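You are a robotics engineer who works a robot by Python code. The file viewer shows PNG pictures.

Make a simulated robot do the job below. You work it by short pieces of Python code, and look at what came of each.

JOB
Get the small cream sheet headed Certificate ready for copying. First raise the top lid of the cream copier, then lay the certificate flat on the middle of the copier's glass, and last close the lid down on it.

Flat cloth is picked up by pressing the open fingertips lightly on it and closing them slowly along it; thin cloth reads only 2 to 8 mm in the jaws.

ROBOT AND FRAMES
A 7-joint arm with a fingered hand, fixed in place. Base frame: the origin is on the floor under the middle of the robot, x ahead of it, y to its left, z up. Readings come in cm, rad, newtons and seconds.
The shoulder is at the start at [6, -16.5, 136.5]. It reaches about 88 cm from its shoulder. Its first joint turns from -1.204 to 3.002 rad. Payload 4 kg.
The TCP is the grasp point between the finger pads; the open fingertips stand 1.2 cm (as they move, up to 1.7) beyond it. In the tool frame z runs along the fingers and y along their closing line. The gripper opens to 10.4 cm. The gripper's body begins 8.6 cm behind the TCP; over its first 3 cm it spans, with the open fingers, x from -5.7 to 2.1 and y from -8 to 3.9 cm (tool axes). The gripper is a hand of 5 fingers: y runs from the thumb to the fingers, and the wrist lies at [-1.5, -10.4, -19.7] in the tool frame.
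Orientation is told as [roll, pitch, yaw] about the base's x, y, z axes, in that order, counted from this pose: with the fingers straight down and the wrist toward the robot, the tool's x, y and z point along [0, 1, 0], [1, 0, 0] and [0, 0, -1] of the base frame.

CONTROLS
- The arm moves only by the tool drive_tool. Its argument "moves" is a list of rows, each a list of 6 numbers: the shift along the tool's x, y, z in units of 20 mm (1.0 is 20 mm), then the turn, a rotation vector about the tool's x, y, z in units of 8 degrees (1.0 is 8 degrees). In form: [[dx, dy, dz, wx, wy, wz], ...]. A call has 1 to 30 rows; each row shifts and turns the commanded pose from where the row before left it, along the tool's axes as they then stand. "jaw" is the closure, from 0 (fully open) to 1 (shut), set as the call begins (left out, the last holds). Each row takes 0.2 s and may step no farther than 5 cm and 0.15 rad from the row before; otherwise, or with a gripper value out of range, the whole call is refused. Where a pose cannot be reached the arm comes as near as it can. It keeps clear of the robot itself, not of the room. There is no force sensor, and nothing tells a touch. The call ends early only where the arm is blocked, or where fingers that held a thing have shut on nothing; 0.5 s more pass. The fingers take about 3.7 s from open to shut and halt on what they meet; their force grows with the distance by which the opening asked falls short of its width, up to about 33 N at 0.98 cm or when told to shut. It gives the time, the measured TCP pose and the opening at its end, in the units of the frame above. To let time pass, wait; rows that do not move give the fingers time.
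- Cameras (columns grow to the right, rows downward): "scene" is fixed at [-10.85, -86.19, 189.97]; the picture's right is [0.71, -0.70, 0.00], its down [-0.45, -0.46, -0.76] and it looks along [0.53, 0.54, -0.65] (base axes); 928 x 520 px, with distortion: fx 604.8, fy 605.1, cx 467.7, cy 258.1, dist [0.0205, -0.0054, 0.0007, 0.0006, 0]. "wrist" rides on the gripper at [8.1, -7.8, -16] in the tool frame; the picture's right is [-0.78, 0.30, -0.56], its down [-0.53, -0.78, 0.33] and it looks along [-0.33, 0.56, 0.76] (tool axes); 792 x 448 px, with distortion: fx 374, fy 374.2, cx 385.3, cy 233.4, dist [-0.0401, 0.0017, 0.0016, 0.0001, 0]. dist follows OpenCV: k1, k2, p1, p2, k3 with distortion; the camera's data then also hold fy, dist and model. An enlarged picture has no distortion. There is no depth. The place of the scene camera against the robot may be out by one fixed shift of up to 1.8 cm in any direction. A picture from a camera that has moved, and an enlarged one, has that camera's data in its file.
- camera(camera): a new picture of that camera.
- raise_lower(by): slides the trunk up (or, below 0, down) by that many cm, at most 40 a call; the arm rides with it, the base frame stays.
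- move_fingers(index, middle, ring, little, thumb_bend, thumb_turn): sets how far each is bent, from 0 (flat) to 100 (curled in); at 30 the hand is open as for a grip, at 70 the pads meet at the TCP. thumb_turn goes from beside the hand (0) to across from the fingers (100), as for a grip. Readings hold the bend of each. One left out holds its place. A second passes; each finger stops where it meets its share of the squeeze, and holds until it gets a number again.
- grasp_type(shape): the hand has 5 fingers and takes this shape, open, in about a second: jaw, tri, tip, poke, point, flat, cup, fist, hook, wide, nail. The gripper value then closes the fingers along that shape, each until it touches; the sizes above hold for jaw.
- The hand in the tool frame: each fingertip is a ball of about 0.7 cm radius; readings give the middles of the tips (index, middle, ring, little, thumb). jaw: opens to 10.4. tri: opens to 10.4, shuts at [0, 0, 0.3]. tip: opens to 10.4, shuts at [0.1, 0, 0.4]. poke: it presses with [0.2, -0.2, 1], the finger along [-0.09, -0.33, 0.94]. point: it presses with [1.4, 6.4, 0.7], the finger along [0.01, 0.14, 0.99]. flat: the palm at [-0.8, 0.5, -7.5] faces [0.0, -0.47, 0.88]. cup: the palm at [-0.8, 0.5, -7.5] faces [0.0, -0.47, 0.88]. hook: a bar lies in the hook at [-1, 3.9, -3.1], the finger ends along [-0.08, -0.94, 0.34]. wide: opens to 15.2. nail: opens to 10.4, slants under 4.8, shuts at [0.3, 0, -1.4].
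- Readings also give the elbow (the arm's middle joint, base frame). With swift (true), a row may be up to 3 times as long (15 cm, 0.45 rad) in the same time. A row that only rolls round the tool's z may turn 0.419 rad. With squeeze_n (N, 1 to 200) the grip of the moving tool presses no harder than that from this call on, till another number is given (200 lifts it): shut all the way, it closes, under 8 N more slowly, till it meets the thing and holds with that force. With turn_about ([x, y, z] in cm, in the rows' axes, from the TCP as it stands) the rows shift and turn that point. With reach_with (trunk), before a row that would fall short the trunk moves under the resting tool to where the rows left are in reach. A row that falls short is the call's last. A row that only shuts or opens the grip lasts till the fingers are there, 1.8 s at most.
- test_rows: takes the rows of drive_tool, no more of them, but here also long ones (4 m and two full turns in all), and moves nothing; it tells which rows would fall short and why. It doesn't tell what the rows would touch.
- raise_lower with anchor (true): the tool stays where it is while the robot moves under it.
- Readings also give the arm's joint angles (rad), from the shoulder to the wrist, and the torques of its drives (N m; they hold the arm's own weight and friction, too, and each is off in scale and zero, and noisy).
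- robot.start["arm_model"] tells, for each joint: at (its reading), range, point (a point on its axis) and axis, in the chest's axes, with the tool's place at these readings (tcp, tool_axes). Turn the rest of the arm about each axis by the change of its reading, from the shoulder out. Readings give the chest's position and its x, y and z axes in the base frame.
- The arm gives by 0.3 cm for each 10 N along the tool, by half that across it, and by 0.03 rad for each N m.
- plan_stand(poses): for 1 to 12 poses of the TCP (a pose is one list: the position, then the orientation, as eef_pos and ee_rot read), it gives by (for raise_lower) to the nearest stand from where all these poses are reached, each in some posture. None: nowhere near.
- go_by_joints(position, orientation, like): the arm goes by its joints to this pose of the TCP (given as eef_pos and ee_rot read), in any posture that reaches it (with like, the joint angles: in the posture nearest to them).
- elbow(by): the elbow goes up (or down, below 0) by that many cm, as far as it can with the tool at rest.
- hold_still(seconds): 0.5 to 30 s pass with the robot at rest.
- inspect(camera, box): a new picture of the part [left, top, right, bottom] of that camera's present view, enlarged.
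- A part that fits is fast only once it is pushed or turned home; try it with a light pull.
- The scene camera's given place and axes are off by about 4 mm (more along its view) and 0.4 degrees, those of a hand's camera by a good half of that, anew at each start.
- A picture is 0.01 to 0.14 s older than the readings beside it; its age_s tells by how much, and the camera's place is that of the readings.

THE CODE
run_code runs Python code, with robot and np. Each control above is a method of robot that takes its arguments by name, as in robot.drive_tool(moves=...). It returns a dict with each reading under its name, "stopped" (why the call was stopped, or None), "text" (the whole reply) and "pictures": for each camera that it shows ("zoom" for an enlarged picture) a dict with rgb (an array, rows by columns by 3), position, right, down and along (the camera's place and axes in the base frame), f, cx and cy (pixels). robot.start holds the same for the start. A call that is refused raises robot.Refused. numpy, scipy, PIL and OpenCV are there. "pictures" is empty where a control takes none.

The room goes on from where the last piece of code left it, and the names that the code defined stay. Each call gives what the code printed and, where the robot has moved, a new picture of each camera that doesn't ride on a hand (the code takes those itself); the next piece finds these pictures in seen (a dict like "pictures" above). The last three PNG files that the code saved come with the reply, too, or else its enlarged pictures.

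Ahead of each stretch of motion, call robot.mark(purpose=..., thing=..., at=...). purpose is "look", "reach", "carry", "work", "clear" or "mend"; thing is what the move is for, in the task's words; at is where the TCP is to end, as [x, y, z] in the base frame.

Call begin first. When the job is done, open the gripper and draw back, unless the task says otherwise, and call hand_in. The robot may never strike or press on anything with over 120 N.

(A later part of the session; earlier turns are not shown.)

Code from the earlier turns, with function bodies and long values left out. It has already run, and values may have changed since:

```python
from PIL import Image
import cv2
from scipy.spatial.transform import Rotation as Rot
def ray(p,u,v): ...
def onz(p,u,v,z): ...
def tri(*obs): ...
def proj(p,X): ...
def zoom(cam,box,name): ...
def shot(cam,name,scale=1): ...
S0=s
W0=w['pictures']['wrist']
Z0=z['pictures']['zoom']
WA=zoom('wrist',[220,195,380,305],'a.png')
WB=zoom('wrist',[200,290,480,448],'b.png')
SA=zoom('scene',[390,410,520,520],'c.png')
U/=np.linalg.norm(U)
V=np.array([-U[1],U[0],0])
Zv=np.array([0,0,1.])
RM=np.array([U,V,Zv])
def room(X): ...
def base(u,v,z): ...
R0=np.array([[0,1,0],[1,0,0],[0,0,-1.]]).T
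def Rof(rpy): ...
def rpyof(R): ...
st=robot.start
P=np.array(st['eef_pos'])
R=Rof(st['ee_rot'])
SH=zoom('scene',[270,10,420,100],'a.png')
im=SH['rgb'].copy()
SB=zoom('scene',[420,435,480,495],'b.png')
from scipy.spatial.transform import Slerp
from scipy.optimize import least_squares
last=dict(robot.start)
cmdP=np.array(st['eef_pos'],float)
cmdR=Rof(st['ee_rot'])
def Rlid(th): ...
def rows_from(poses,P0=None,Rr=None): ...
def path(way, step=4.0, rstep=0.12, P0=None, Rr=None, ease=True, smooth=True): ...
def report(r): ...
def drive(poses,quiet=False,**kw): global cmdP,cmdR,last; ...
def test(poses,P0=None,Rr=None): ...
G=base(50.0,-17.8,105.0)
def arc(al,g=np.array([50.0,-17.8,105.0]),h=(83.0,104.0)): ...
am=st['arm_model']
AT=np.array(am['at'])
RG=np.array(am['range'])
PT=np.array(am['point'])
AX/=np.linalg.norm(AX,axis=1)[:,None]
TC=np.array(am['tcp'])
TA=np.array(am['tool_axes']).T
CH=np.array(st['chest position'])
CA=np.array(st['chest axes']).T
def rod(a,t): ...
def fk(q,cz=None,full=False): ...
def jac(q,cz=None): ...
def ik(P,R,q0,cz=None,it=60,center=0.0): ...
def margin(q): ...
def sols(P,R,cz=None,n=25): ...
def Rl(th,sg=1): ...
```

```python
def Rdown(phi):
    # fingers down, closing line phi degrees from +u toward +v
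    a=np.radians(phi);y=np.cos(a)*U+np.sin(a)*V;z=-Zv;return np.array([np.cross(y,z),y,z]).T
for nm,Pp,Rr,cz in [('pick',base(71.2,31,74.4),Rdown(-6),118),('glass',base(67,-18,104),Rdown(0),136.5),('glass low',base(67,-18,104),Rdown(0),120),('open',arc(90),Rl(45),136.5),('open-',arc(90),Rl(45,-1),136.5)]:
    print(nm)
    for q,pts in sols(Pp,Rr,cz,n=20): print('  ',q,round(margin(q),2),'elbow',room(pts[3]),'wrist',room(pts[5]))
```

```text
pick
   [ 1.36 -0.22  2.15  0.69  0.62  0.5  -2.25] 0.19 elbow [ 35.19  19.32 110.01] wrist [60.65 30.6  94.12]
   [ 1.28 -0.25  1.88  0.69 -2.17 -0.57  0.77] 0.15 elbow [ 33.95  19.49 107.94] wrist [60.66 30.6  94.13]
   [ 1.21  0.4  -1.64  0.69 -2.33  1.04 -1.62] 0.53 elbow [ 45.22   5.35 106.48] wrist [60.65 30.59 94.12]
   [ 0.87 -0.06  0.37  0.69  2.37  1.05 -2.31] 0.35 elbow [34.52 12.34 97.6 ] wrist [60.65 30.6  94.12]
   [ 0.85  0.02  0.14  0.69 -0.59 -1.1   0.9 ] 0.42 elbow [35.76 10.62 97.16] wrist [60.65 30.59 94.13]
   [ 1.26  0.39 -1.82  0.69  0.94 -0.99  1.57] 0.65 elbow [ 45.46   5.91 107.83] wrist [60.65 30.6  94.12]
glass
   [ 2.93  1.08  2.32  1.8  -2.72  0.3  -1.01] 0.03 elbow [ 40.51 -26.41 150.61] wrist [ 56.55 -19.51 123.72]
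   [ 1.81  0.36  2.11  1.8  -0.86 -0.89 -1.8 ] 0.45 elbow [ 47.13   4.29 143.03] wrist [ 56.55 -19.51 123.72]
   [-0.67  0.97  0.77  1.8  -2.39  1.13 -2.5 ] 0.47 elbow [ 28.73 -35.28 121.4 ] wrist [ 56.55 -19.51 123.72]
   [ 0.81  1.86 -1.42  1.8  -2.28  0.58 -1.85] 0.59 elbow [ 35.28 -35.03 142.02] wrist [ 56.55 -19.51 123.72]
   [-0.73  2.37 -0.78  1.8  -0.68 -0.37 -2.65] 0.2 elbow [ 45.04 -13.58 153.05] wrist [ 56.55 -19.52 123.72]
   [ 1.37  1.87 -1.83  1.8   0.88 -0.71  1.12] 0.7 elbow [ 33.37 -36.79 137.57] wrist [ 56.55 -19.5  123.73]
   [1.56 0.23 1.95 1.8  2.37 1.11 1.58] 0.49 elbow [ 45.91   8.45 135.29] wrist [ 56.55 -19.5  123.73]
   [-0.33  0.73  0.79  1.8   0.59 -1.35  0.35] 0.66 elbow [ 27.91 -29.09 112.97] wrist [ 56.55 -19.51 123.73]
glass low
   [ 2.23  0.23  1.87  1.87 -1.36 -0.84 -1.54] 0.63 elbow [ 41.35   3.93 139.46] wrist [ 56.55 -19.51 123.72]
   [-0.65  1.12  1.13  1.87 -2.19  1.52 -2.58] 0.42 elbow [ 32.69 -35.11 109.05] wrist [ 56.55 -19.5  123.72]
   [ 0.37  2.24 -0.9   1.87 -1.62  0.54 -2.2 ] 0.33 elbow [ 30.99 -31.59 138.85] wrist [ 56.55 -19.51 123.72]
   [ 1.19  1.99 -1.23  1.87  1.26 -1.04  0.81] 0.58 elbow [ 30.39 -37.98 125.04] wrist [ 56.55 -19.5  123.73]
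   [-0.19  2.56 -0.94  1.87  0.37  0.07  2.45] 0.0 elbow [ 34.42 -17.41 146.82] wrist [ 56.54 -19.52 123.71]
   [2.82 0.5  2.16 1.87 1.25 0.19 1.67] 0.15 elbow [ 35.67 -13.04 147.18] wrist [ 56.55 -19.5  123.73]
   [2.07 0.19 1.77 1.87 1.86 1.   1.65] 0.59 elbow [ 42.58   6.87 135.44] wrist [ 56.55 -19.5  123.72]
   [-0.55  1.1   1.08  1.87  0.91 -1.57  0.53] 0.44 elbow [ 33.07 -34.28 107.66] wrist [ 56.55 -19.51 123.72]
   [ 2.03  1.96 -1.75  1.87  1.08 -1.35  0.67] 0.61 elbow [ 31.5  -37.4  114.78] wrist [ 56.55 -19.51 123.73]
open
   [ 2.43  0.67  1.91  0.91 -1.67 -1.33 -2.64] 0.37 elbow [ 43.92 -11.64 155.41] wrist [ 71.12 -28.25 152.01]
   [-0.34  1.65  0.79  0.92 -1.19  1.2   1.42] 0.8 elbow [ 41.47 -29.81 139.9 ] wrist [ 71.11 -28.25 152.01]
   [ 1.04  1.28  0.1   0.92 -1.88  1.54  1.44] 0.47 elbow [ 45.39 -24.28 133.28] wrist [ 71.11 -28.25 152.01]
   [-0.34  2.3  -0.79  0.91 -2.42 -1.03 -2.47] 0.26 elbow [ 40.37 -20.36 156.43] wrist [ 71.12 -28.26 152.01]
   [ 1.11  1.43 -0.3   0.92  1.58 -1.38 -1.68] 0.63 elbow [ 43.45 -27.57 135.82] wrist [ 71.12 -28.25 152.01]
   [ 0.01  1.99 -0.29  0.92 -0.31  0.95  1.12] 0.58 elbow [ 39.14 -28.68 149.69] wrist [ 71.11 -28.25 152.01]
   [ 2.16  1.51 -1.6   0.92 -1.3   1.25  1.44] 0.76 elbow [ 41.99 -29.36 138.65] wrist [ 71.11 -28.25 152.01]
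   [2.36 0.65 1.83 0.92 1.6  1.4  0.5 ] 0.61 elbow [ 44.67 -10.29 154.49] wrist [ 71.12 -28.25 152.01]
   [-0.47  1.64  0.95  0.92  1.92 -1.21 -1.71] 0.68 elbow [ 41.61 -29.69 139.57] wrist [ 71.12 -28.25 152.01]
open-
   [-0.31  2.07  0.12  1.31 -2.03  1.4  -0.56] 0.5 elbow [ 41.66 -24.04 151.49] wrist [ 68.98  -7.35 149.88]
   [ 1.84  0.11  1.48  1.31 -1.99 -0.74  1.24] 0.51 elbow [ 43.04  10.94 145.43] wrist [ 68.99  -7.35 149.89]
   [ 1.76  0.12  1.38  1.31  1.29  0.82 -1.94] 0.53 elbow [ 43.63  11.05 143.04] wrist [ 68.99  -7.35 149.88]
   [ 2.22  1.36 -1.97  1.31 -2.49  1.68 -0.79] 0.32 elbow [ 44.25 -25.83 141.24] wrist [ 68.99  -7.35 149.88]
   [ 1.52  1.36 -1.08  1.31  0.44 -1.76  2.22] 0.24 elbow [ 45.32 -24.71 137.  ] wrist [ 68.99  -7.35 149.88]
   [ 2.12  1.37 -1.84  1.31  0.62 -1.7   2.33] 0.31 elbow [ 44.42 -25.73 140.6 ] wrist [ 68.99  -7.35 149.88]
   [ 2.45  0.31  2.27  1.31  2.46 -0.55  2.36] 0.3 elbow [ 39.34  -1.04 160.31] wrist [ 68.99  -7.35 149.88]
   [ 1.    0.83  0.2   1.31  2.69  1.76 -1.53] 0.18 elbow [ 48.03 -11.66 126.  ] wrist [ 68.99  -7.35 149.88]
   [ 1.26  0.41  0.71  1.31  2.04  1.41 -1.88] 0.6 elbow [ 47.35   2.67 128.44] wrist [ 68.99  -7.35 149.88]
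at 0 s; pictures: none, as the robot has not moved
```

```python
def slerp(A,B,t): return Slerp([0,1],Rot.from_matrix([A,B]))(t).as_matrix()
print(room(cmdP))
for th in (50,60,70):
    Rg=Rl(th)
    pp=path([(base(52,-4,138),slerp(cmdR,Rg,0.5)),(G-Rg[:,2]*7,Rg)],step=6,rstep=0.2)
    n0=len(pp)
    pp+=[(arc(a)-Rl(th+(45-th)*a/100)[:,2]*0.9,Rl(th+(45-th)*a/100)) for a in range(0,101,10)]
    print(th,n0,len(pp));r=test(pp)
    q=AT.copy()
    for i,(a,b) in enumerate(pp):
        q,e,pts=ik(a,b,q,it=14,center=0.2)
        if i%2==0 or i==n0-1: print('  ',i,q,round(e,2),room(pts[3]),room(pts[5]))
print({k:v for k,v in r.items() if k!='text'})
```

```text
[ 35.23   8.14 157.64]
50 13 24
every row is in reach
fingertips at the last pose, as now bent (base frame): [[55.1, -70.7, 136.3], [56.1, -71.5, 137.4], [56.7, -72.1, 138.9], [56.4, -72.1, 141.3], [47.1, -79.3, 136.8]]
   0 [ 0.22  2.25  0.79  1.87  2.22 -1.61  0.68] 0.0 [ 31.14 -28.3  158.89] [ 30.52  -1.2  176.01]
   2 [ 0.3   1.95  0.67  2.    1.98 -1.63  0.44] 0.0 [ 35.83 -31.54 150.29] [ 36.88  -5.89 169.5 ]
   4 [ 0.46  1.5   0.58  2.12  1.66 -1.85  0.14] 0.01 [ 41.19 -30.37 136.12] [ 41.32 -10.76 161.49]
   6 [ 0.08  1.15  0.97  2.25  1.45 -1.91 -0.22] 0.0 [ 39.67 -28.74 124.46] [ 42.74 -13.96 152.75]
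   8 [-0.3   0.82  1.25  2.38  1.4  -1.77 -0.65] 0.01 [ 30.08 -30.43 115.67] [ 41.28 -18.5  143.25]
   10 [-0.53  0.39  1.38  2.41  1.42 -1.6  -1.23] 0.01 [ 15.48 -28.75 109.89] [ 37.34 -24.46 132.95]
   12 [-0.62  0.14  1.4   2.35  1.48 -1.52 -1.65] 0.0 [  7.08 -25.81 109.18] [ 33.98 -28.26 126.44]
   14 [-0.58  0.29  1.34  2.26  1.44 -1.5  -1.59] 0.0 [ 11.85 -27.8  109.46] [ 38.43 -28.26 127.38]
   16 [-0.59  0.63  1.47  2.2   1.55 -1.56 -1.33] 0.0 [ 20.83 -33.12 114.58] [ 42.39 -28.25 137.81]
   18 [-0.57  0.98  1.48  1.93  1.58 -1.55 -1.25] 0.0 [ 29.83 -34.99 121.93] [ 49.74 -28.25 146.15]
   20 [-0.53  1.28  1.37  1.52  1.59 -1.46 -1.37] 0.0 [ 36.56 -33.77 129.7 ] [ 59.55 -28.25 151.35]
   22 [-0.57  1.63  1.1   0.94  1.87 -1.25 -1.68] 0.0 [ 41.58 -29.77 139.26] [ 70.62 -28.25 152.77]
60 12 23
every row is in reach
fingertips at the last pose, as now bent (base frame): [[55.1, -70.7, 136.3], [56.0, -71.5, 137.5], [56.7, -72.1, 139.0], [56.4, -72.1, 141.4], [47.1, -79.3, 136.8]]
   0 [ 0.22  2.25  0.79  1.87  2.22 -1.6   0.68] 0.0 [ 31.28 -28.37 158.73] [ 30.77  -1.31 175.92]
   2 [ 0.3   1.92  0.65  1.99  1.98 -1.64  0.41] 0.0 [ 36.39 -31.67 149.19] [ 38.04  -6.52 168.99]
   4 [ 0.43  1.43  0.62  2.1   1.66 -1.89  0.1 ] 0.01 [ 41.71 -29.63 133.96] [ 43.11 -11.7  160.5 ]
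   6 [-0.01  1.11  1.03  2.21  1.5  -1.9  -0.29] 0.0 [ 38.37 -29.28 123.02] [ 44.79 -15.44 151.23]
   8 [-0.4   0.77  1.29  2.3   1.47 -1.76 -0.76] 0.01 [ 27.36 -31.42 115.13] [ 43.12 -21.07 141.06]
   10 [-0.61  0.4   1.37  2.3   1.49 -1.63 -1.3 ] 0.0 [ 14.19 -30.36 111.31] [ 39.12 -26.96 131.18]
   11 [-0.65  0.32  1.36  2.28  1.5  -1.6  -1.43] 0.0 [ 11.26 -29.83 111.2 ] [ 37.95 -28.26 128.9 ]
   12 [-0.61  0.31  1.22  2.15  1.39 -1.5  -1.55] 0.0 [ 11.91 -28.68 110.13] [ 41.   -28.25 123.61]
   14 [-0.63  0.56  1.4   2.2   1.55 -1.58 -1.32] 0.0 [ 18.13 -32.87 113.87] [ 42.37 -28.25 134.34]
   16 [-0.62  0.88  1.49  2.03  1.62 -1.6  -1.2 ] 0.0 [ 26.77 -35.34 120.11] [ 47.46 -28.25 143.55]
   18 [-0.59  1.18  1.45  1.69  1.61 -1.55 -1.26] 0.0 [ 34.11 -34.76 127.13] [ 55.56 -28.25 150.05]
   20 [-0.55  1.47  1.27  1.23  1.69 -1.39 -1.49] 0.0 [ 39.44 -32.12 134.84] [ 65.58 -28.25 153.01]
   22 [-0.9   1.92  1.06  0.38  2.32 -1.24 -2.01] 0.01 [ 45.69 -22.22 144.14] [ 76.19 -28.25 151.97]
70 12 23
every row is in reach
fingertips at the last pose, as now bent (base frame): [[55.1, -70.6, 136.3], [56.0, -71.4, 137.5], [56.7, -72.1, 138.9], [56.3, -72.0, 141.3], [47.1, -79.2, 136.8]]
   0 [ 0.22  2.25  0.79  1.86  2.23 -1.6   0.68] 0.0 [ 31.32 -28.36 158.71] [ 30.86  -1.34 175.96]
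   2 [ 0.29  1.92  0.66  1.97  2.01 -1.64  0.42] 0.0 [ 36.47 -31.57 149.26] [ 38.6   -6.58 169.24]
   4 [ 0.42  1.46  0.61  2.05  1.72 -1.88  0.13] 0.01 [ 41.51 -29.94 134.72] [ 44.36 -11.87 161.04]
   6 [ 0.    1.15  0.99  2.12  1.57 -1.92 -0.24] 0.0 [ 38.93 -29.43 124.25] [ 47.02 -15.8  152.12]
   8 [-0.41  0.86  1.26  2.18  1.55 -1.8  -0.68] 0.01 [ 29.45 -32.23 117.38] [ 46.42 -21.42 142.33]
   10 [-0.64  0.56  1.33  2.19  1.56 -1.68 -1.15] 0.0 [ 18.03 -32.98 113.98] [ 43.29 -27.06 132.82]
   11 [-0.69  0.49  1.33  2.18  1.56 -1.65 -1.26] 0.0 [ 15.37 -32.95 113.85] [ 42.28 -28.25 130.63]
   12 [-0.66  0.46  1.18  2.07  1.46 -1.55 -1.39] 0.0 [ 14.95 -31.82 112.66] [ 44.37 -28.25 124.89]
   14 [-0.68  0.66  1.39  2.12  1.6  -1.62 -1.21] 0.0 [ 20.17 -34.59 116.27] [ 44.99 -28.25 135.55]
   16 [-0.66  0.94  1.49  1.96  1.66 -1.64 -1.14] 0.0 [ 27.95 -35.89 121.98] [ 49.36 -28.25 144.59]
   18 [-0.62  1.22  1.46  1.64  1.64 -1.59 -1.24] 0.0 [ 34.77 -34.73 128.43] [ 56.77 -28.25 150.84]
   20 [-0.58  1.49  1.29  1.19  1.7  -1.41 -1.48] 0.0 [ 39.76 -31.86 135.61] [ 66.16 -28.25 153.44]
   22 [-0.91  1.92  1.09  0.38  2.3  -1.24 -2.01] 0.01 [ 45.71 -22.22 144.06] [ 76.19 -28.25 151.97]
{'stopped': None, 'every row is in reach': '', 'fingertips at the last pose, as now bent (base frame)': [[55.1, -70.6, 136.3], [56.0, -71.4, 137.5], [56.7, -72.1, 138.9], [56.3, -72.0, 141.3], [47.1, -79.2, 136.8]], 'pictures': {}}
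at 0 s; pictures: scene
```

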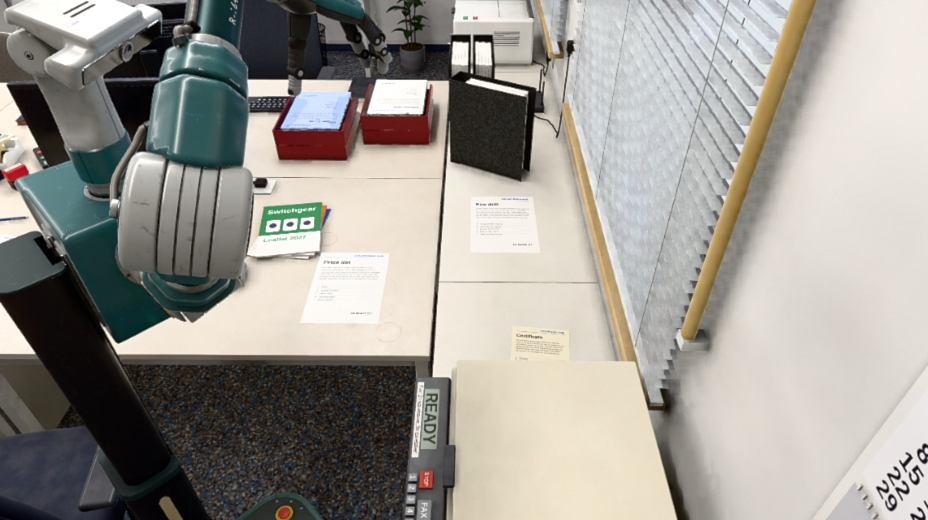

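```python
S_FL=zoom('scene',[400,345,554,431],'S_FL.png')
S_BL=zoom('scene',[560,320,714,406],'S_BL.png')
S_C=zoom('scene',[465,300,619,386],'S_C.png')
W_FL=zoom('wrist',[225,335,357,409],'W_FL.png')
W_BL=zoom('wrist',[330,270,462,344],'W_BL.png')
Rg=Rl(52)
pre=G-Rg[:,2]*8
robot.mark(purpose='reach',thing="handle of the copier's top lid",at=[float(x) for x in G])
r=robot.grasp_type(shape='tip');report(r)
pp=path([(base(52,-4,138),slerp(cmdR,Rg,0.5)),(pre,Rg)],step=4.2,rstep=0.12)
print(len(pp));t=test(pp)
if 'every row is in reach' in t:
    r=drive(pp)
    W1=shot('wrist','a.png',2)
    S1=zoom('scene',[300,300,700,520],'b.png')
    q=proj(W1,G);W1z=zoom('wrist',[int(q[0])-110,int(q[1])-62,int(q[0])+110,int(q[1])+62],'c.png')
```

```text
t 0.9 stopped None | tcp room [ 35.19   8.16 157.62] err(room) [-0.04  0.02 -0.02] rot err [-0.  0.  0.] gap 10.32 tip
 bend [31.0, 90.0, 92.0, 92.0, 30.0, 97.0] tips [[0.04, 5.8, 0.32], [-0.91, -0.46, -4.2], [-2.47, -0.81, -5.04], [-3.61, -0.85, -5.64], [0.1, -5.92, 0.22]]
 tips room [array([ 39.31,  12.24, 157.3 ]), array([ 35.5 ,   7.18, 161.82]), array([ 36.34,   5.82, 162.66]), array([ 37.11,   4.98, 163.25]), array([ 30.88,   4.1 , 157.4 ])]
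 q [0.229, 2.334, 0.803, 1.833, 2.292, -1.593, 0.731] tau [3.04, 7.4, 3.13, -5.8, -0.54, 0.57, -0.13] elbow room [ 29.5  -27.43 160.85] chest z 136.58
18
every row is in reach
fingertips at the last pose, as now bent (base frame): [[23.9, -40.1, 111.0], [18.1, -43.1, 115.1], [18.4, -43.9, 116.7], [18.7, -44.3, 117.9], [15.7, -48.4, 111.1]]
t 5.2 stopped None | tcp room [ 45.15 -17.88 111.24] err(room) [ 0.07 -0.08 -0.06] rot err [-0. -0.  0.] gap 10.37 tip
 bend [30.0, 93.0, 95.0, 96.0, 30.0, 97.0] tips [[-0.02, 5.79, 0.14], [-0.99, -0.43, -4.69], [-2.55, -0.72, -5.55], [-3.7, -0.97, -6.21], [-0.01, -6.06, 0.22]]
 tips room [array([ 45.24, -12.09, 111.15]), array([ 43.04, -18.32, 115.54]), array([ 43.74, -18.62, 117.18]), array([ 44.24, -18.87, 118.41]), array([ 45.3 , -23.94, 111.06])]
 q [-0.56, 0.166, 1.436, 2.365, 1.477, -1.627, -1.588] tau [-3.9, 6.96, 3.24, 4.19, 0.54, 0.61, -0.04] elbow room [  8.65 -25.06 108.43] chest z 136.46
at 5 s; pictures: scene, a.png, b.png, c.png
```

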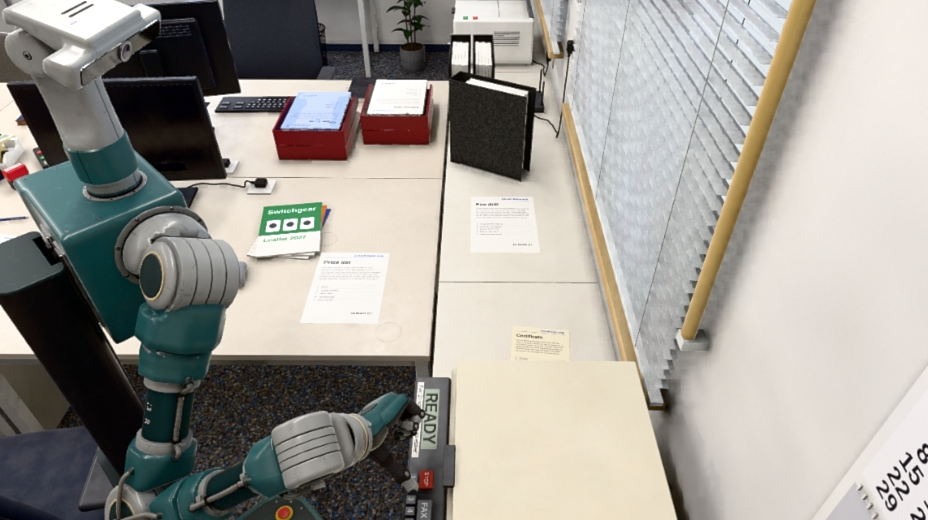

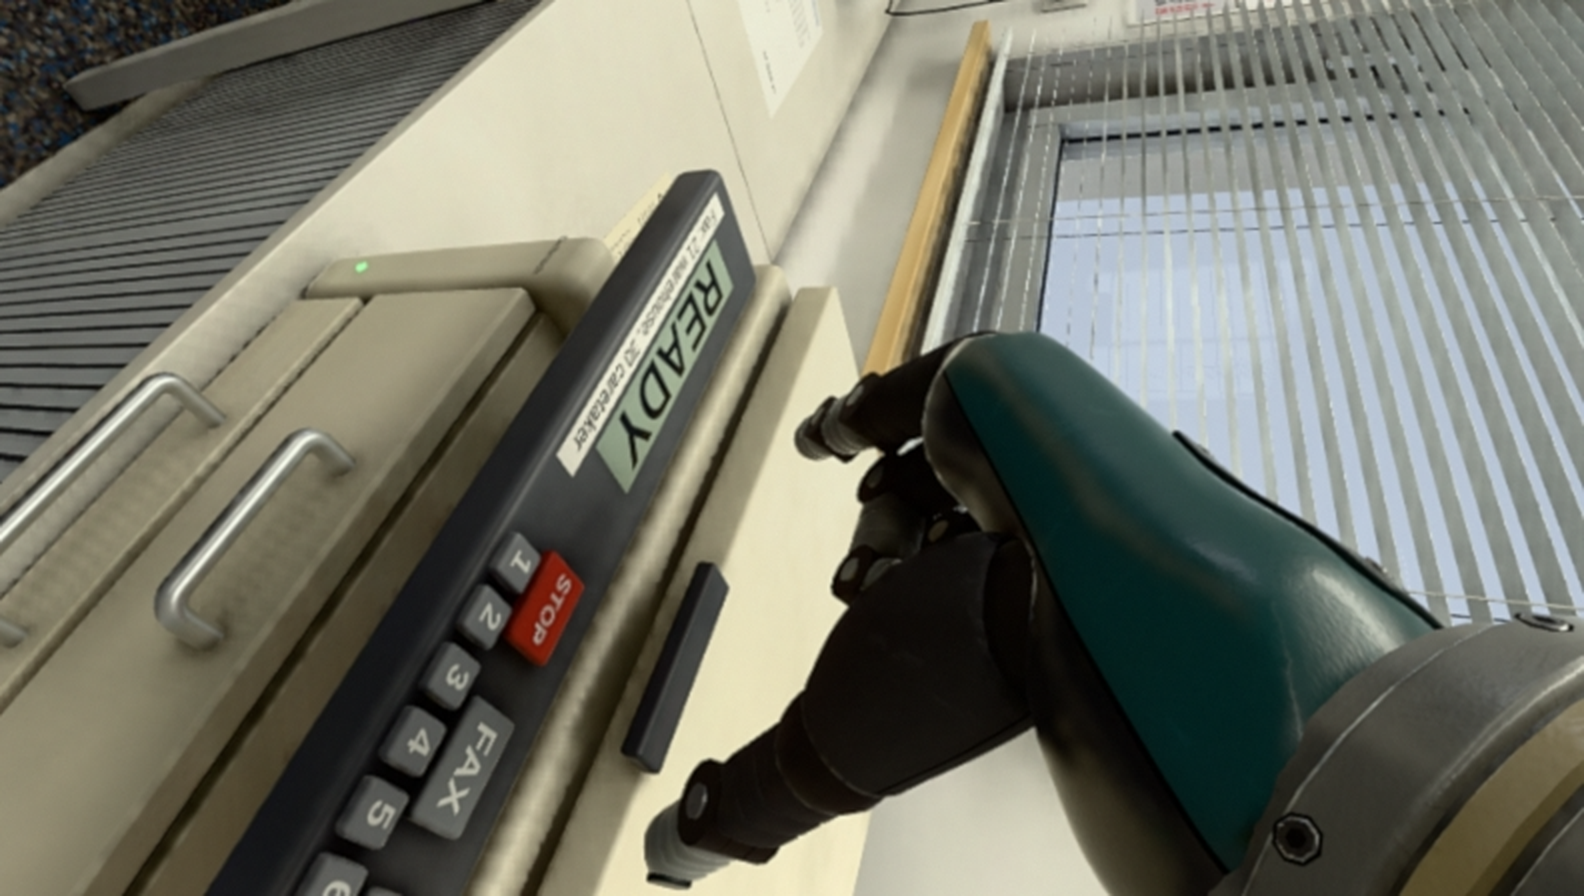

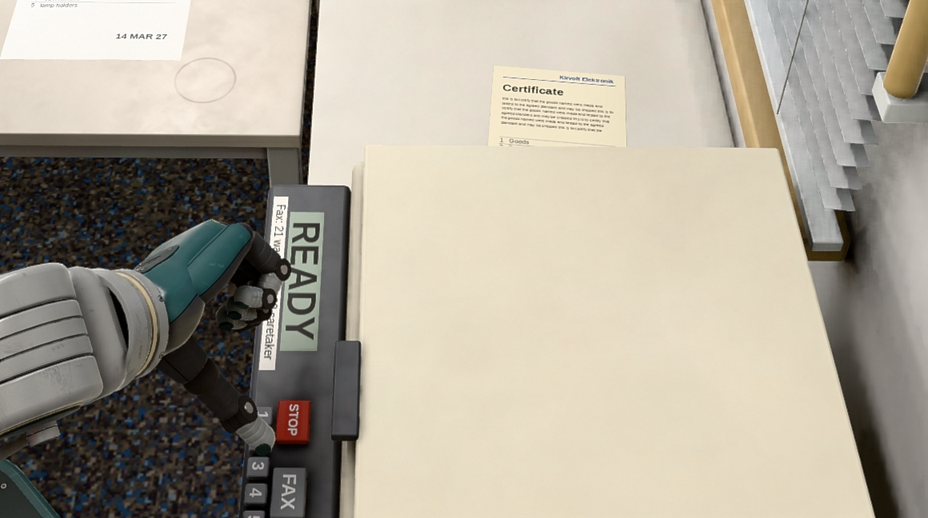

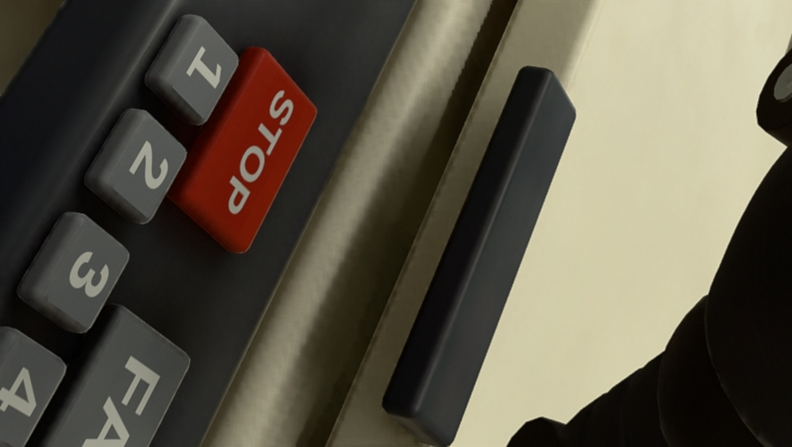

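```python
R1state=dict(last)
W1a=zoom('wrist',[220,80,520,250],'a.png')
W1b=zoom('wrist',[230,272,450,396],'b.png')
Image.fromarray(np.vstack([S_FL['rgb'],np.pad(W_FL['rgb'],((0,0),(0,928-792),(0,0)))])).save('c.png')
print(S_FL['rgb'].shape)
```

```text
(518, 928, 3)
at 5 s; pictures: a.png, b.png, c.png
```

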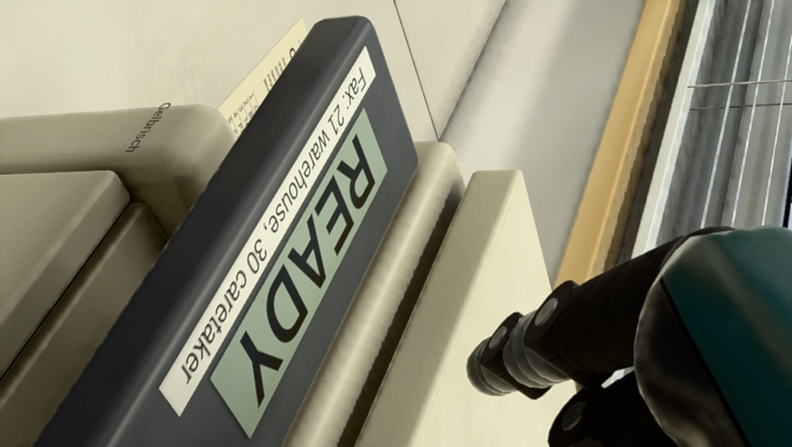

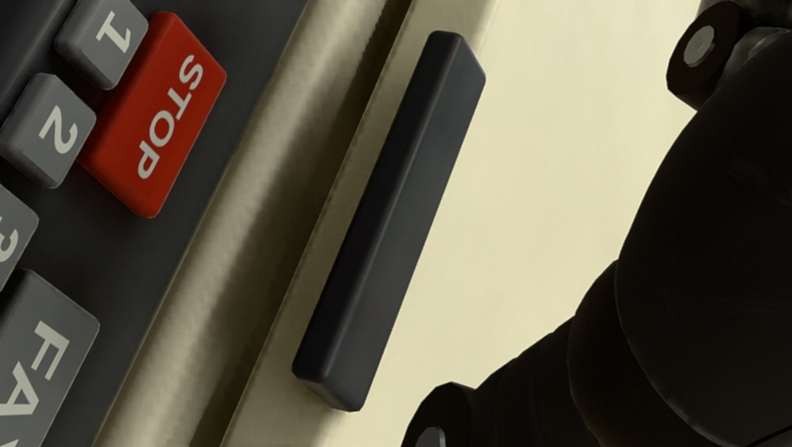

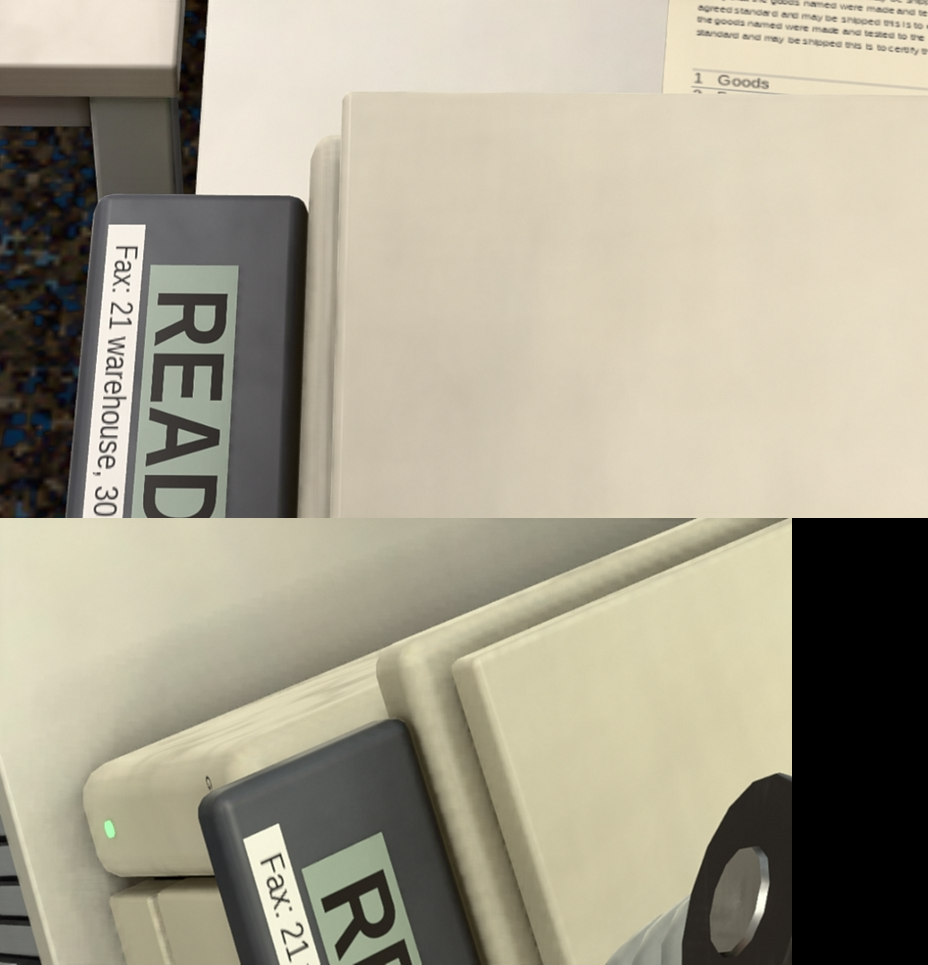

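```python
def is_scene(p): return np.linalg.norm(np.array(p['position'])-S0['position'])<0.5
CAL=np.zeros(12)
def fix(p,c=None):
    c=CAL if c is None else c
    k=c[:6] if is_scene(p) else c[6:12]
    M=np.array([p['right'],p['down'],p['along']]).T
    M2=M@cv2.Rodrigues(np.radians(k[3:]))[0]
    o={a:b for a,b in p.items() if a!='rgb'}
    o['position']=np.array(p['position'])+M@k[:3];o['right'],o['down'],o['along']=M2.T
    return o
def tipw(r,i): return np.array(r['eef_pos'])+Rof(r['ee_rot'])@np.array(r['fingertips'][i])
OBS={
'certTL':[(Z0,376.5,61.5),(WA,231,83.5),(W1a,302,17)],
'certTR':[(Z0,509.5,71),(WA,422,75)],
'certBR':[(WA,484,338.5)],'certBL':[(WA,289.5,371)],
'lidFL':[(S_FL,346,94),(W_FL,470,657-518),(W1a,520,170.5)],
'labTL':[(S_FL,108,224.5),(W_FL,243.5,837.5-518),(W1a,365.5,45.5)],
'labTR':[(S_FL,145,225),(W_FL,279,823.5-518),(W1a,376,76)],
'lcdTL':[(S_FL,150.5,264.5),(W_FL,302,869-518),(W1a,364.5,108)],
'lcdTR':[(S_FL,238.5,265.5),(W_FL,381,832-518),(W1a,387.5,170)],
'labBL':[(SA,257,222.5),(W1a,159.5,388.5)],
'labBR':[(SA,290,223),(W1a,179.5,416.5)],
'lcdBL':[(SA,300,183.5),(W1a,210,377.5)],
'lcdBR':[(SA,376,185),(W1a,250,437.5)],
'led':[(W_FL,110,829-518),(W1,180.3,133)],
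'fireBR':[(S0,540,252.5),(W0,262,123),(W1,386,58.5)],
'fireBL':[(S0,470.5,252),(W0,192,126)],
'priceBR':[(S0,378,323.5),(W0,107,232)],
}
KNOWN=[(tipw(st,0),SH,586,307),(tipw(st,1),SH,634,332),(tipw(st,2),SH,680,335),(tipw(st,3),SH,709,277),(tipw(st,4),SH,174,460),(tipw(R1state,0),W1a,492,369),(tipw(R1state,4),S1,263,439)]
def bundle(extra=None):
    global CAL,PTS
    names=list(OBS);X0=[]
    for n in names:
        X0.append(tri(*OBS[n])[0] if len(OBS[n])>1 else onz(*OBS[n][0],73.3))
    def res(x,verbose=False):
        c=x[:12];X=dict(zip(names,x[12:].reshape(-1,3)));out=list(c/np.array([1,1,1.1,.3,.3,.3,.2,.2,.3,.2,.2,.2]))
        cache={}
        def fx(p):
            if id(p) not in cache:cache[id(p)]=fix(p,c)
            return cache[id(p)]
        for n in names:
            for p,u,v in OBS[n]:
                d=np.linalg.norm(X[n]-p['position']);sg=np.sqrt(1.0+(0 if is_scene(p) else (p['f']*0.0012)**2+(p['f']*0.04/d)**2))
                e=(proj(fx(p),X[n])-[u,v])/sg;out+=list(e)
                if verbose and np.abs(e).max()>2:print('  big',n,e)
        for Xk,p,u,v in KNOWN:
            d=np.linalg.norm(Xk-p['position']);e=(proj(fx(p),Xk)-[u,v])/(p['f']*0.15/d);out+=list(e)
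            if verbose:print('  known',e*0.15)
        zs=[X[k][2] for k in('certTL','certTR','certBR','certBL','fireBR','fireBL')];out+=list((np.array(zs)-np.mean(zs))/0.05)
        if extra: out+=list(extra(X))
        return np.array(out)
    o=least_squares(res,np.r_[CAL,np.ravel(X0)]);res(o.x,True)
    CAL=o.x[:12];PTS=dict(zip(names,o.x[12:].reshape(-1,3)));print('cal',CAL,'cost',o.cost)
    for n in names:print(n,room(PTS[n]))
bundle()
print(np.linalg.norm(PTS['certTL']-PTS['certTR']),np.linalg.norm(PTS['certTL']-PTS['certBL']))
def T(*obs):
    X,e=tri(*[(fix(p),u,v) for p,u,v in obs]);return room(X),e
print('tab top front left',T((SB,418,85),(W1b,459,33)))
print('tab top back left',T((SB,510,85),(W1b,487,78)))
print('tab top back right',T((SB,503,443),(W1b,363,408)))
print('tab top front right',T((SB,403,441),(W1b,325,381)))
def onplane(p,u,v,k,val):
    o,d=ray(fix(p),u,v);o=room(o);d=room(d);return o+d*(val-o[k])/d[k]
```

```text
known [0.06 0.1 ]
  known [ 0.03 -0.01]
  known [ 0.04 -0.02]
  known [-0.07 -0.02]
  known [-0.08 -0.03]
  known [ 0.03 -0.03]
  known [-0.02  0.17]
cal [ 0.2  -1.26  0.33  0.13  0.03 -0.15 -0.08  0.   -0.38  0.07  0.18 -0.05] cost 7.656576750118772
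certTL [64.79 41.82 74.45]
certTR [79.35 40.33 74.45]
certBR [77.08 19.51 74.45]
certBL [62.46 21.13 74.45]
lidFL [ 51.12   2.86 106.66]
labTL [ 44.04   0.51 103.45]
labTR [ 45.14   0.46 103.49]
lcdTL [ 45.39  -1.01 103.52]
lcdTR [ 47.97  -1.02 103.49]
labBL [ 43.94 -14.42 103.45]
labBR [ 45.05 -14.41 103.42]
lcdBL [ 45.3  -12.91 103.44]
lcdBR [ 47.9  -12.95 103.43]
led [46.41  0.22 79.31]
fireBR [74.68 72.13 74.45]
fireBL [53.8  71.56 74.46]
priceBR [28.84 44.55 72.25]
14.632189335650732 20.816766824531804
tab top front left (array([ 49.37, -14.52, 107.12]), [0.01, 0.01])
tab top back left (array([ 51.03, -14.55, 107.19]), [0.01, 0.01])
tab top back right (array([ 51.03, -21.36, 107.15]), [0.07, 0.07])
tab top front right (array([ 49.33, -21.42, 107.21]), [0.02, 0.02])
at 5 s; pictures: none, as the robot has not moved
```

```python
print('tab bottom front right',onplane(W1b,292,371,0,49.3),'left',onplane(W1b,430,34,0,49.3))
print('tab bottom at lid',onplane(W1b,332,408,1,-21.45))
for uu in (50.8,51.0):
    print('lid front bottom',onplane(W1b,417,0,0,uu),onplane(W1b,222,446,0,uu),onplane(W1a,472,172,0,uu))
    print('lid front top',onplane(W1b,497,5,0,uu),onplane(W1b,320,440,0,uu),onplane(W1a,516,172,0,uu))
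print('lid front edge from scene',onplane(SB,505,10,2,106.5),onplane(SB,492,510,2,106.5),onplane(S_FL,342,100,2,106.5))
im=np.vstack([S_BL['rgb'],np.pad(W_BL['rgb'],((0,0),(0,928-792),(0,0)))]);Image.fromarray(im).save('c.png')
print('lid BL',onplane(Z0,666,146,2,106.7),onplane(Z0,763,516,2,106.7),T((Z0,666,146),(WB,617,52)))
```

```text
tab bottom front right [ 49.3  -21.39 106.57] left [ 49.3  -14.65 106.56]
tab bottom at lid [ 50.96 -21.45 106.64]
lid front bottom [ 50.8  -13.04 105.03] [ 50.8  -22.56 104.93] [ 50.8    2.4  104.96]
lid front top [ 50.8  -12.93 106.92] [ 50.8  -22.04 106.73] [ 50.8    2.32 106.77]
lid front bottom [ 51.   -12.93 104.91] [ 51.   -22.53 104.8 ] [ 51.     2.65 104.83]
lid front top [ 51.   -12.81 106.81] [ 51.   -22.   106.62] [ 51.     2.58 106.66]
lid front edge from scene [ 50.9  -12.56 106.5 ] [ 50.85 -22.3  106.5 ] [ 51.     2.76 106.5 ]
lid BL [ 82.87   2.66 106.7 ] [ 82.7  -26.06 106.7 ] (array([ 82.61,   2.9 , 105.73]), [0.66, 0.66])
at 5 s; pictures: c.png
```

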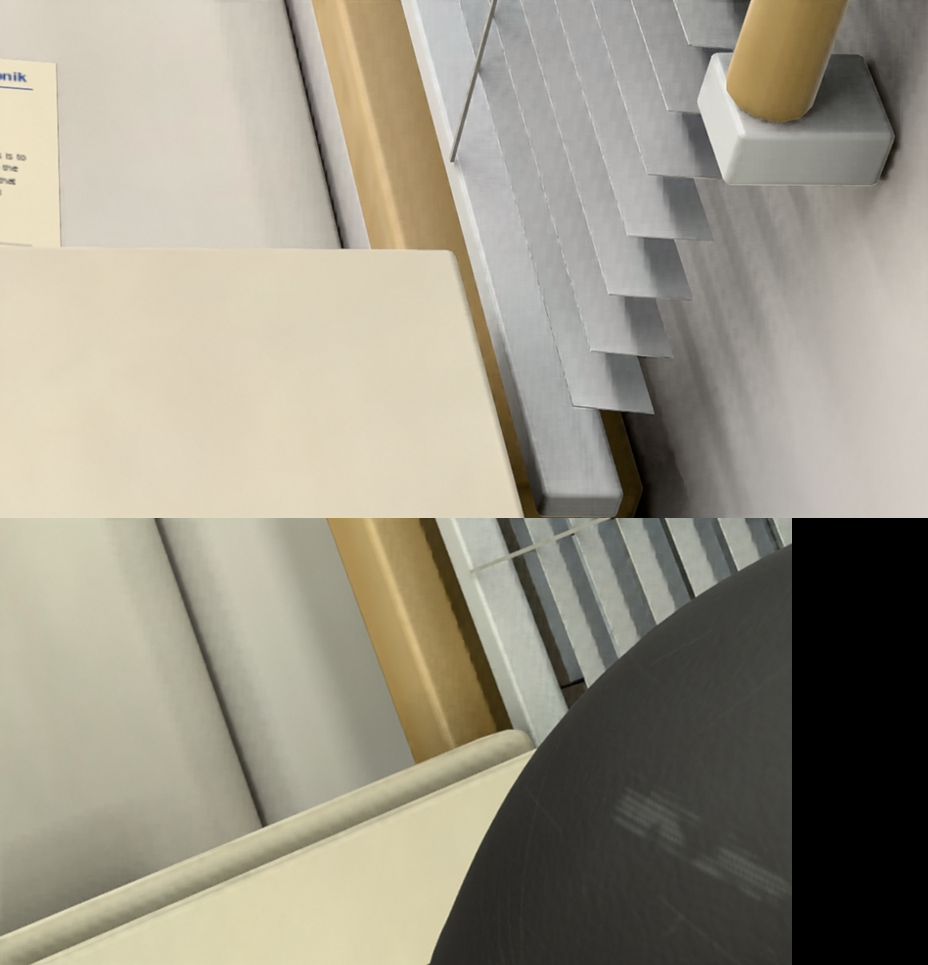

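```python
gt=np.array([49.85,-17.9,106.87])
Gt=base(*gt)-Rg[:,2]*0.75
robot.mark(purpose='reach',thing="handle of the copier's top lid",at=[float(x) for x in Gt])
r=drive(path([(Gt,Rg)],step=1.6),jaw=0.13)
W2=zoom('wrist',[270,215,490,440],'a.png')
S2=zoom('scene',[385,420,500,510],'b.png')
```

```text
t 7.5 stopped None | tcp room [ 49.25 -17.86 107.26] err(room) [-0.14  0.04 -0.2 ] rot err [-0.  0.  0.] gap 8.91 tip
 bend [35.0, 93.0, 95.0, 96.0, 35.0, 98.0] tips [[-0.06, 5.23, 0.45], [-0.99, -0.43, -4.69], [-2.55, -0.72, -5.55], [-3.7, -0.97, -6.21], [0.03, -5.3, 0.26]]
 tips room [array([ 49.57, -12.63, 106.95]), array([ 47.16, -18.3 , 111.57]), array([ 47.86, -18.6 , 113.21]), array([ 48.37, -18.85, 114.43]), array([ 49.39, -23.16, 107.03])]
 q [-0.496, 0.199, 1.312, 2.227, 1.358, -1.567, -1.67] tau [-2.67, 6.95, 3.23, 5.05, 0.58, 0.58, -0.05] elbow room [ 11.38 -24.47 107.38] chest z 136.41
at 8 s; pictures: scene, a.png, b.png
```

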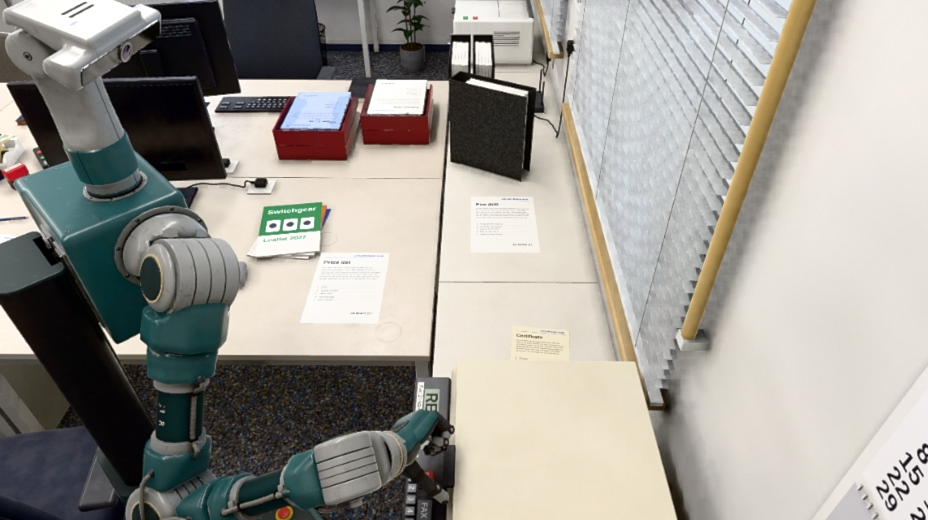

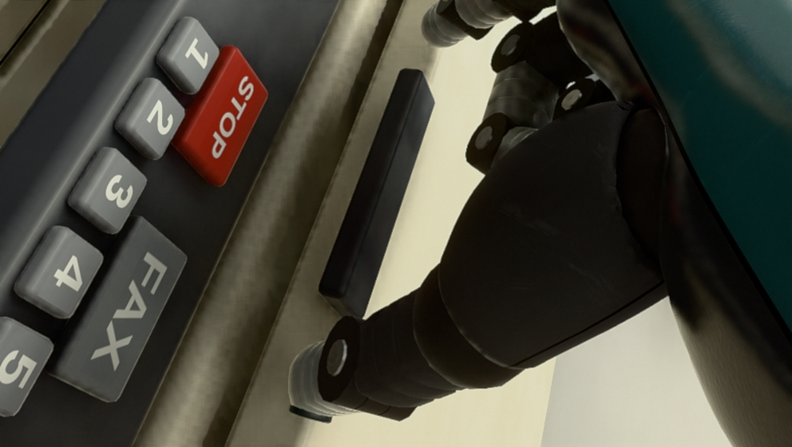

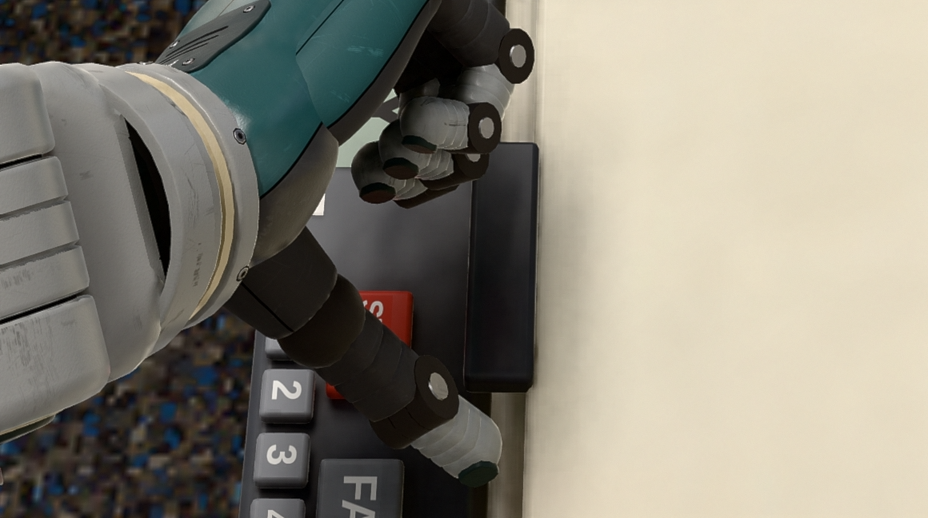

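```python
print('tab check',T((W1b,487,78),(W2,434.5,103)),T((W1b,292,371),(W2,318.5,289)),T((W1b,430,34),(W2,401,70)))
Gt=cmdP+base(0.38,0,0.03)
robot.mark(purpose='reach',thing="handle of the copier's top lid",at=[float(x) for x in Gt])
r=drive([(Gt,Rg)]*7,jaw=1.0,squeeze_n=14)
W3=zoom('wrist',[270,215,490,440],'a.png')
S3=zoom('scene',[385,420,500,510],'b.png')
```

```text
tab check (array([ 51.97, -14.04, 106.67]), [0.03, 0.03]) (array([ 50.39, -21.12, 105.89]), [0.03, 0.03]) (array([ 49.8 , -14.36, 106.23]), [0.03, 0.03])
t 9.4 stopped None | tcp room [ 49.76 -17.8  107.44] err(room) [-0.01  0.1  -0.05] rot err [-0.  0. -0.] gap 6.44 tip
 bend [46.0, 98.0, 100.0, 100.0, 44.0, 100.0] tips [[0.08, 3.75, 0.44], [-0.94, -0.38, -5.57], [-2.49, -0.74, -6.2], [-3.55, -0.62, -6.8], [0.05, -4.1, 0.32]]
 tips room [array([ 49.96, -14.05, 107.04]), array([ 47.07, -18.18, 112.41]), array([ 47.91, -18.53, 113.86]), array([ 48.37, -18.41, 114.99]), array([ 49.92, -21.9 , 107.16])]
 q [-0.49, 0.209, 1.304, 2.22, 1.349, -1.564, -1.665] tau [-1.58, 7.42, 3.54, 5.06, 0.76, 0.87, -0.15] elbow room [ 11.18 -24.52 107.34] chest z 136.55
at 9 s; pictures: scene, a.png, b.png
```

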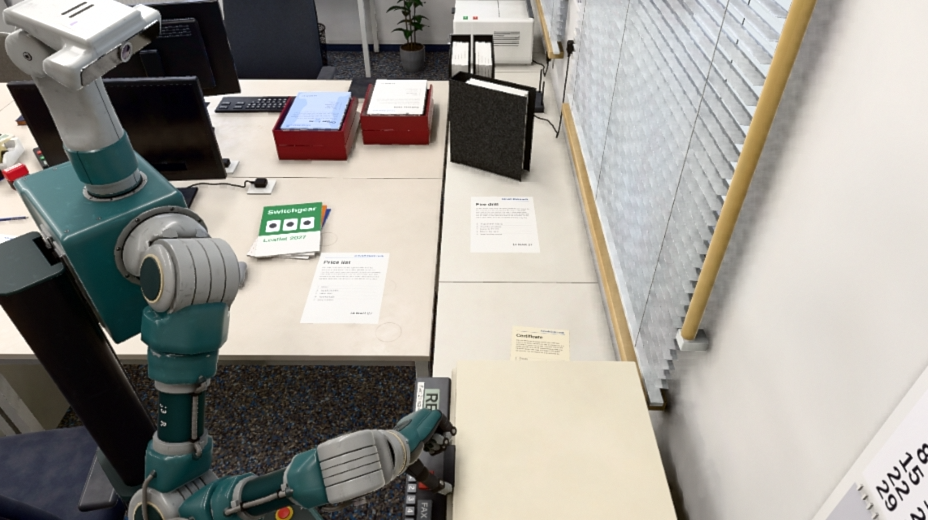

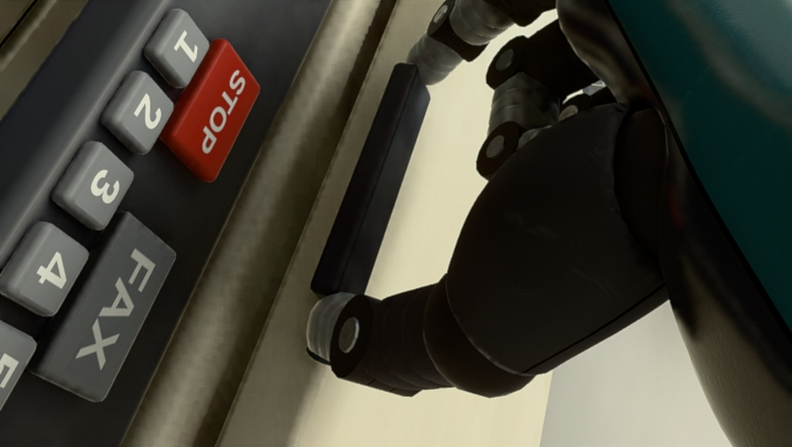

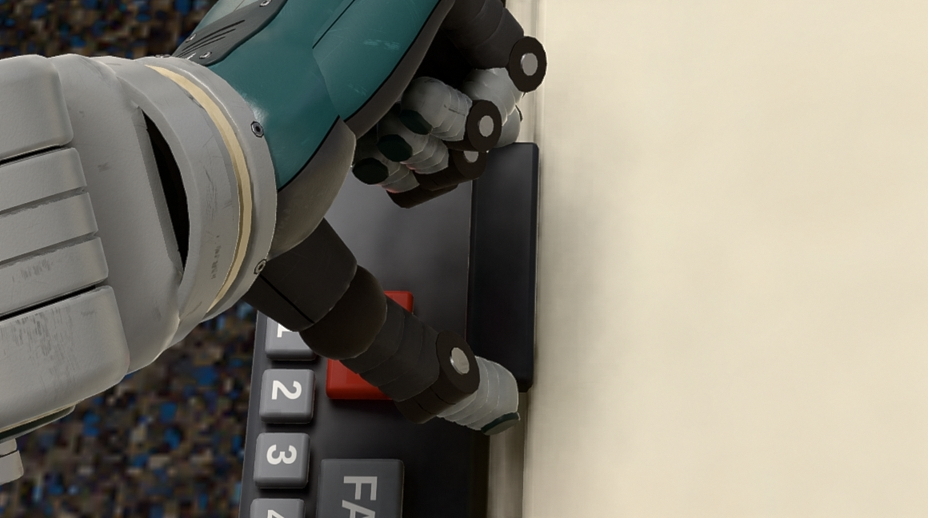

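```python
R3state=dict(last)
def overlay(p,segs=(),balls=()):
    im=p['rgb'].copy();im=(255*(im/255.)**0.6).astype(np.uint8);f=fix(p)
    for a,b in segs:
        A=proj(f,base(*a));B=proj(f,base(*b));cv2.line(im,tuple(int(round(x)) for x in A),tuple(int(round(x)) for x in B),(0,255,0),1)
    for X,rad in balls:
        A=proj(f,X);d=(X-f['position'])@f['along'];cv2.circle(im,tuple(int(round(x)) for x in A),int(rad*p['f']/d),(255,0,0),1);cv2.circle(im,tuple(int(round(x)) for x in A),2,(255,0,0),-1)
    return im
def boxsegs(lo,hi):
    import itertools
    c=list(itertools.product(*zip(lo,hi)));return [(a,b) for a,b in itertools.combinations(c,2) if sum(x!=y for x,y in zip(a,b))==1]
tab=boxsegs((49.25,-21.45,106.55),(51.05,-14.5,107.25))
balls=[(tipw(last,0),0.7),(tipw(last,4),0.7)]
A=zoom('wrist',[330,215,462,289],'t.png');B=zoom('wrist',[290,335,422,409],'t2.png')
Image.fromarray(np.vstack([overlay(A,tab,balls),overlay(B,tab,balls)])).save('a.png')
Image.fromarray(overlay(S3,tab,balls)).save('b.png')
Image.fromarray(np.vstack([overlay(W1b,tab),overlay(W2,tab)])).save('c.png')
```

```text
at 9 s; pictures: a.png, b.png, c.png
```

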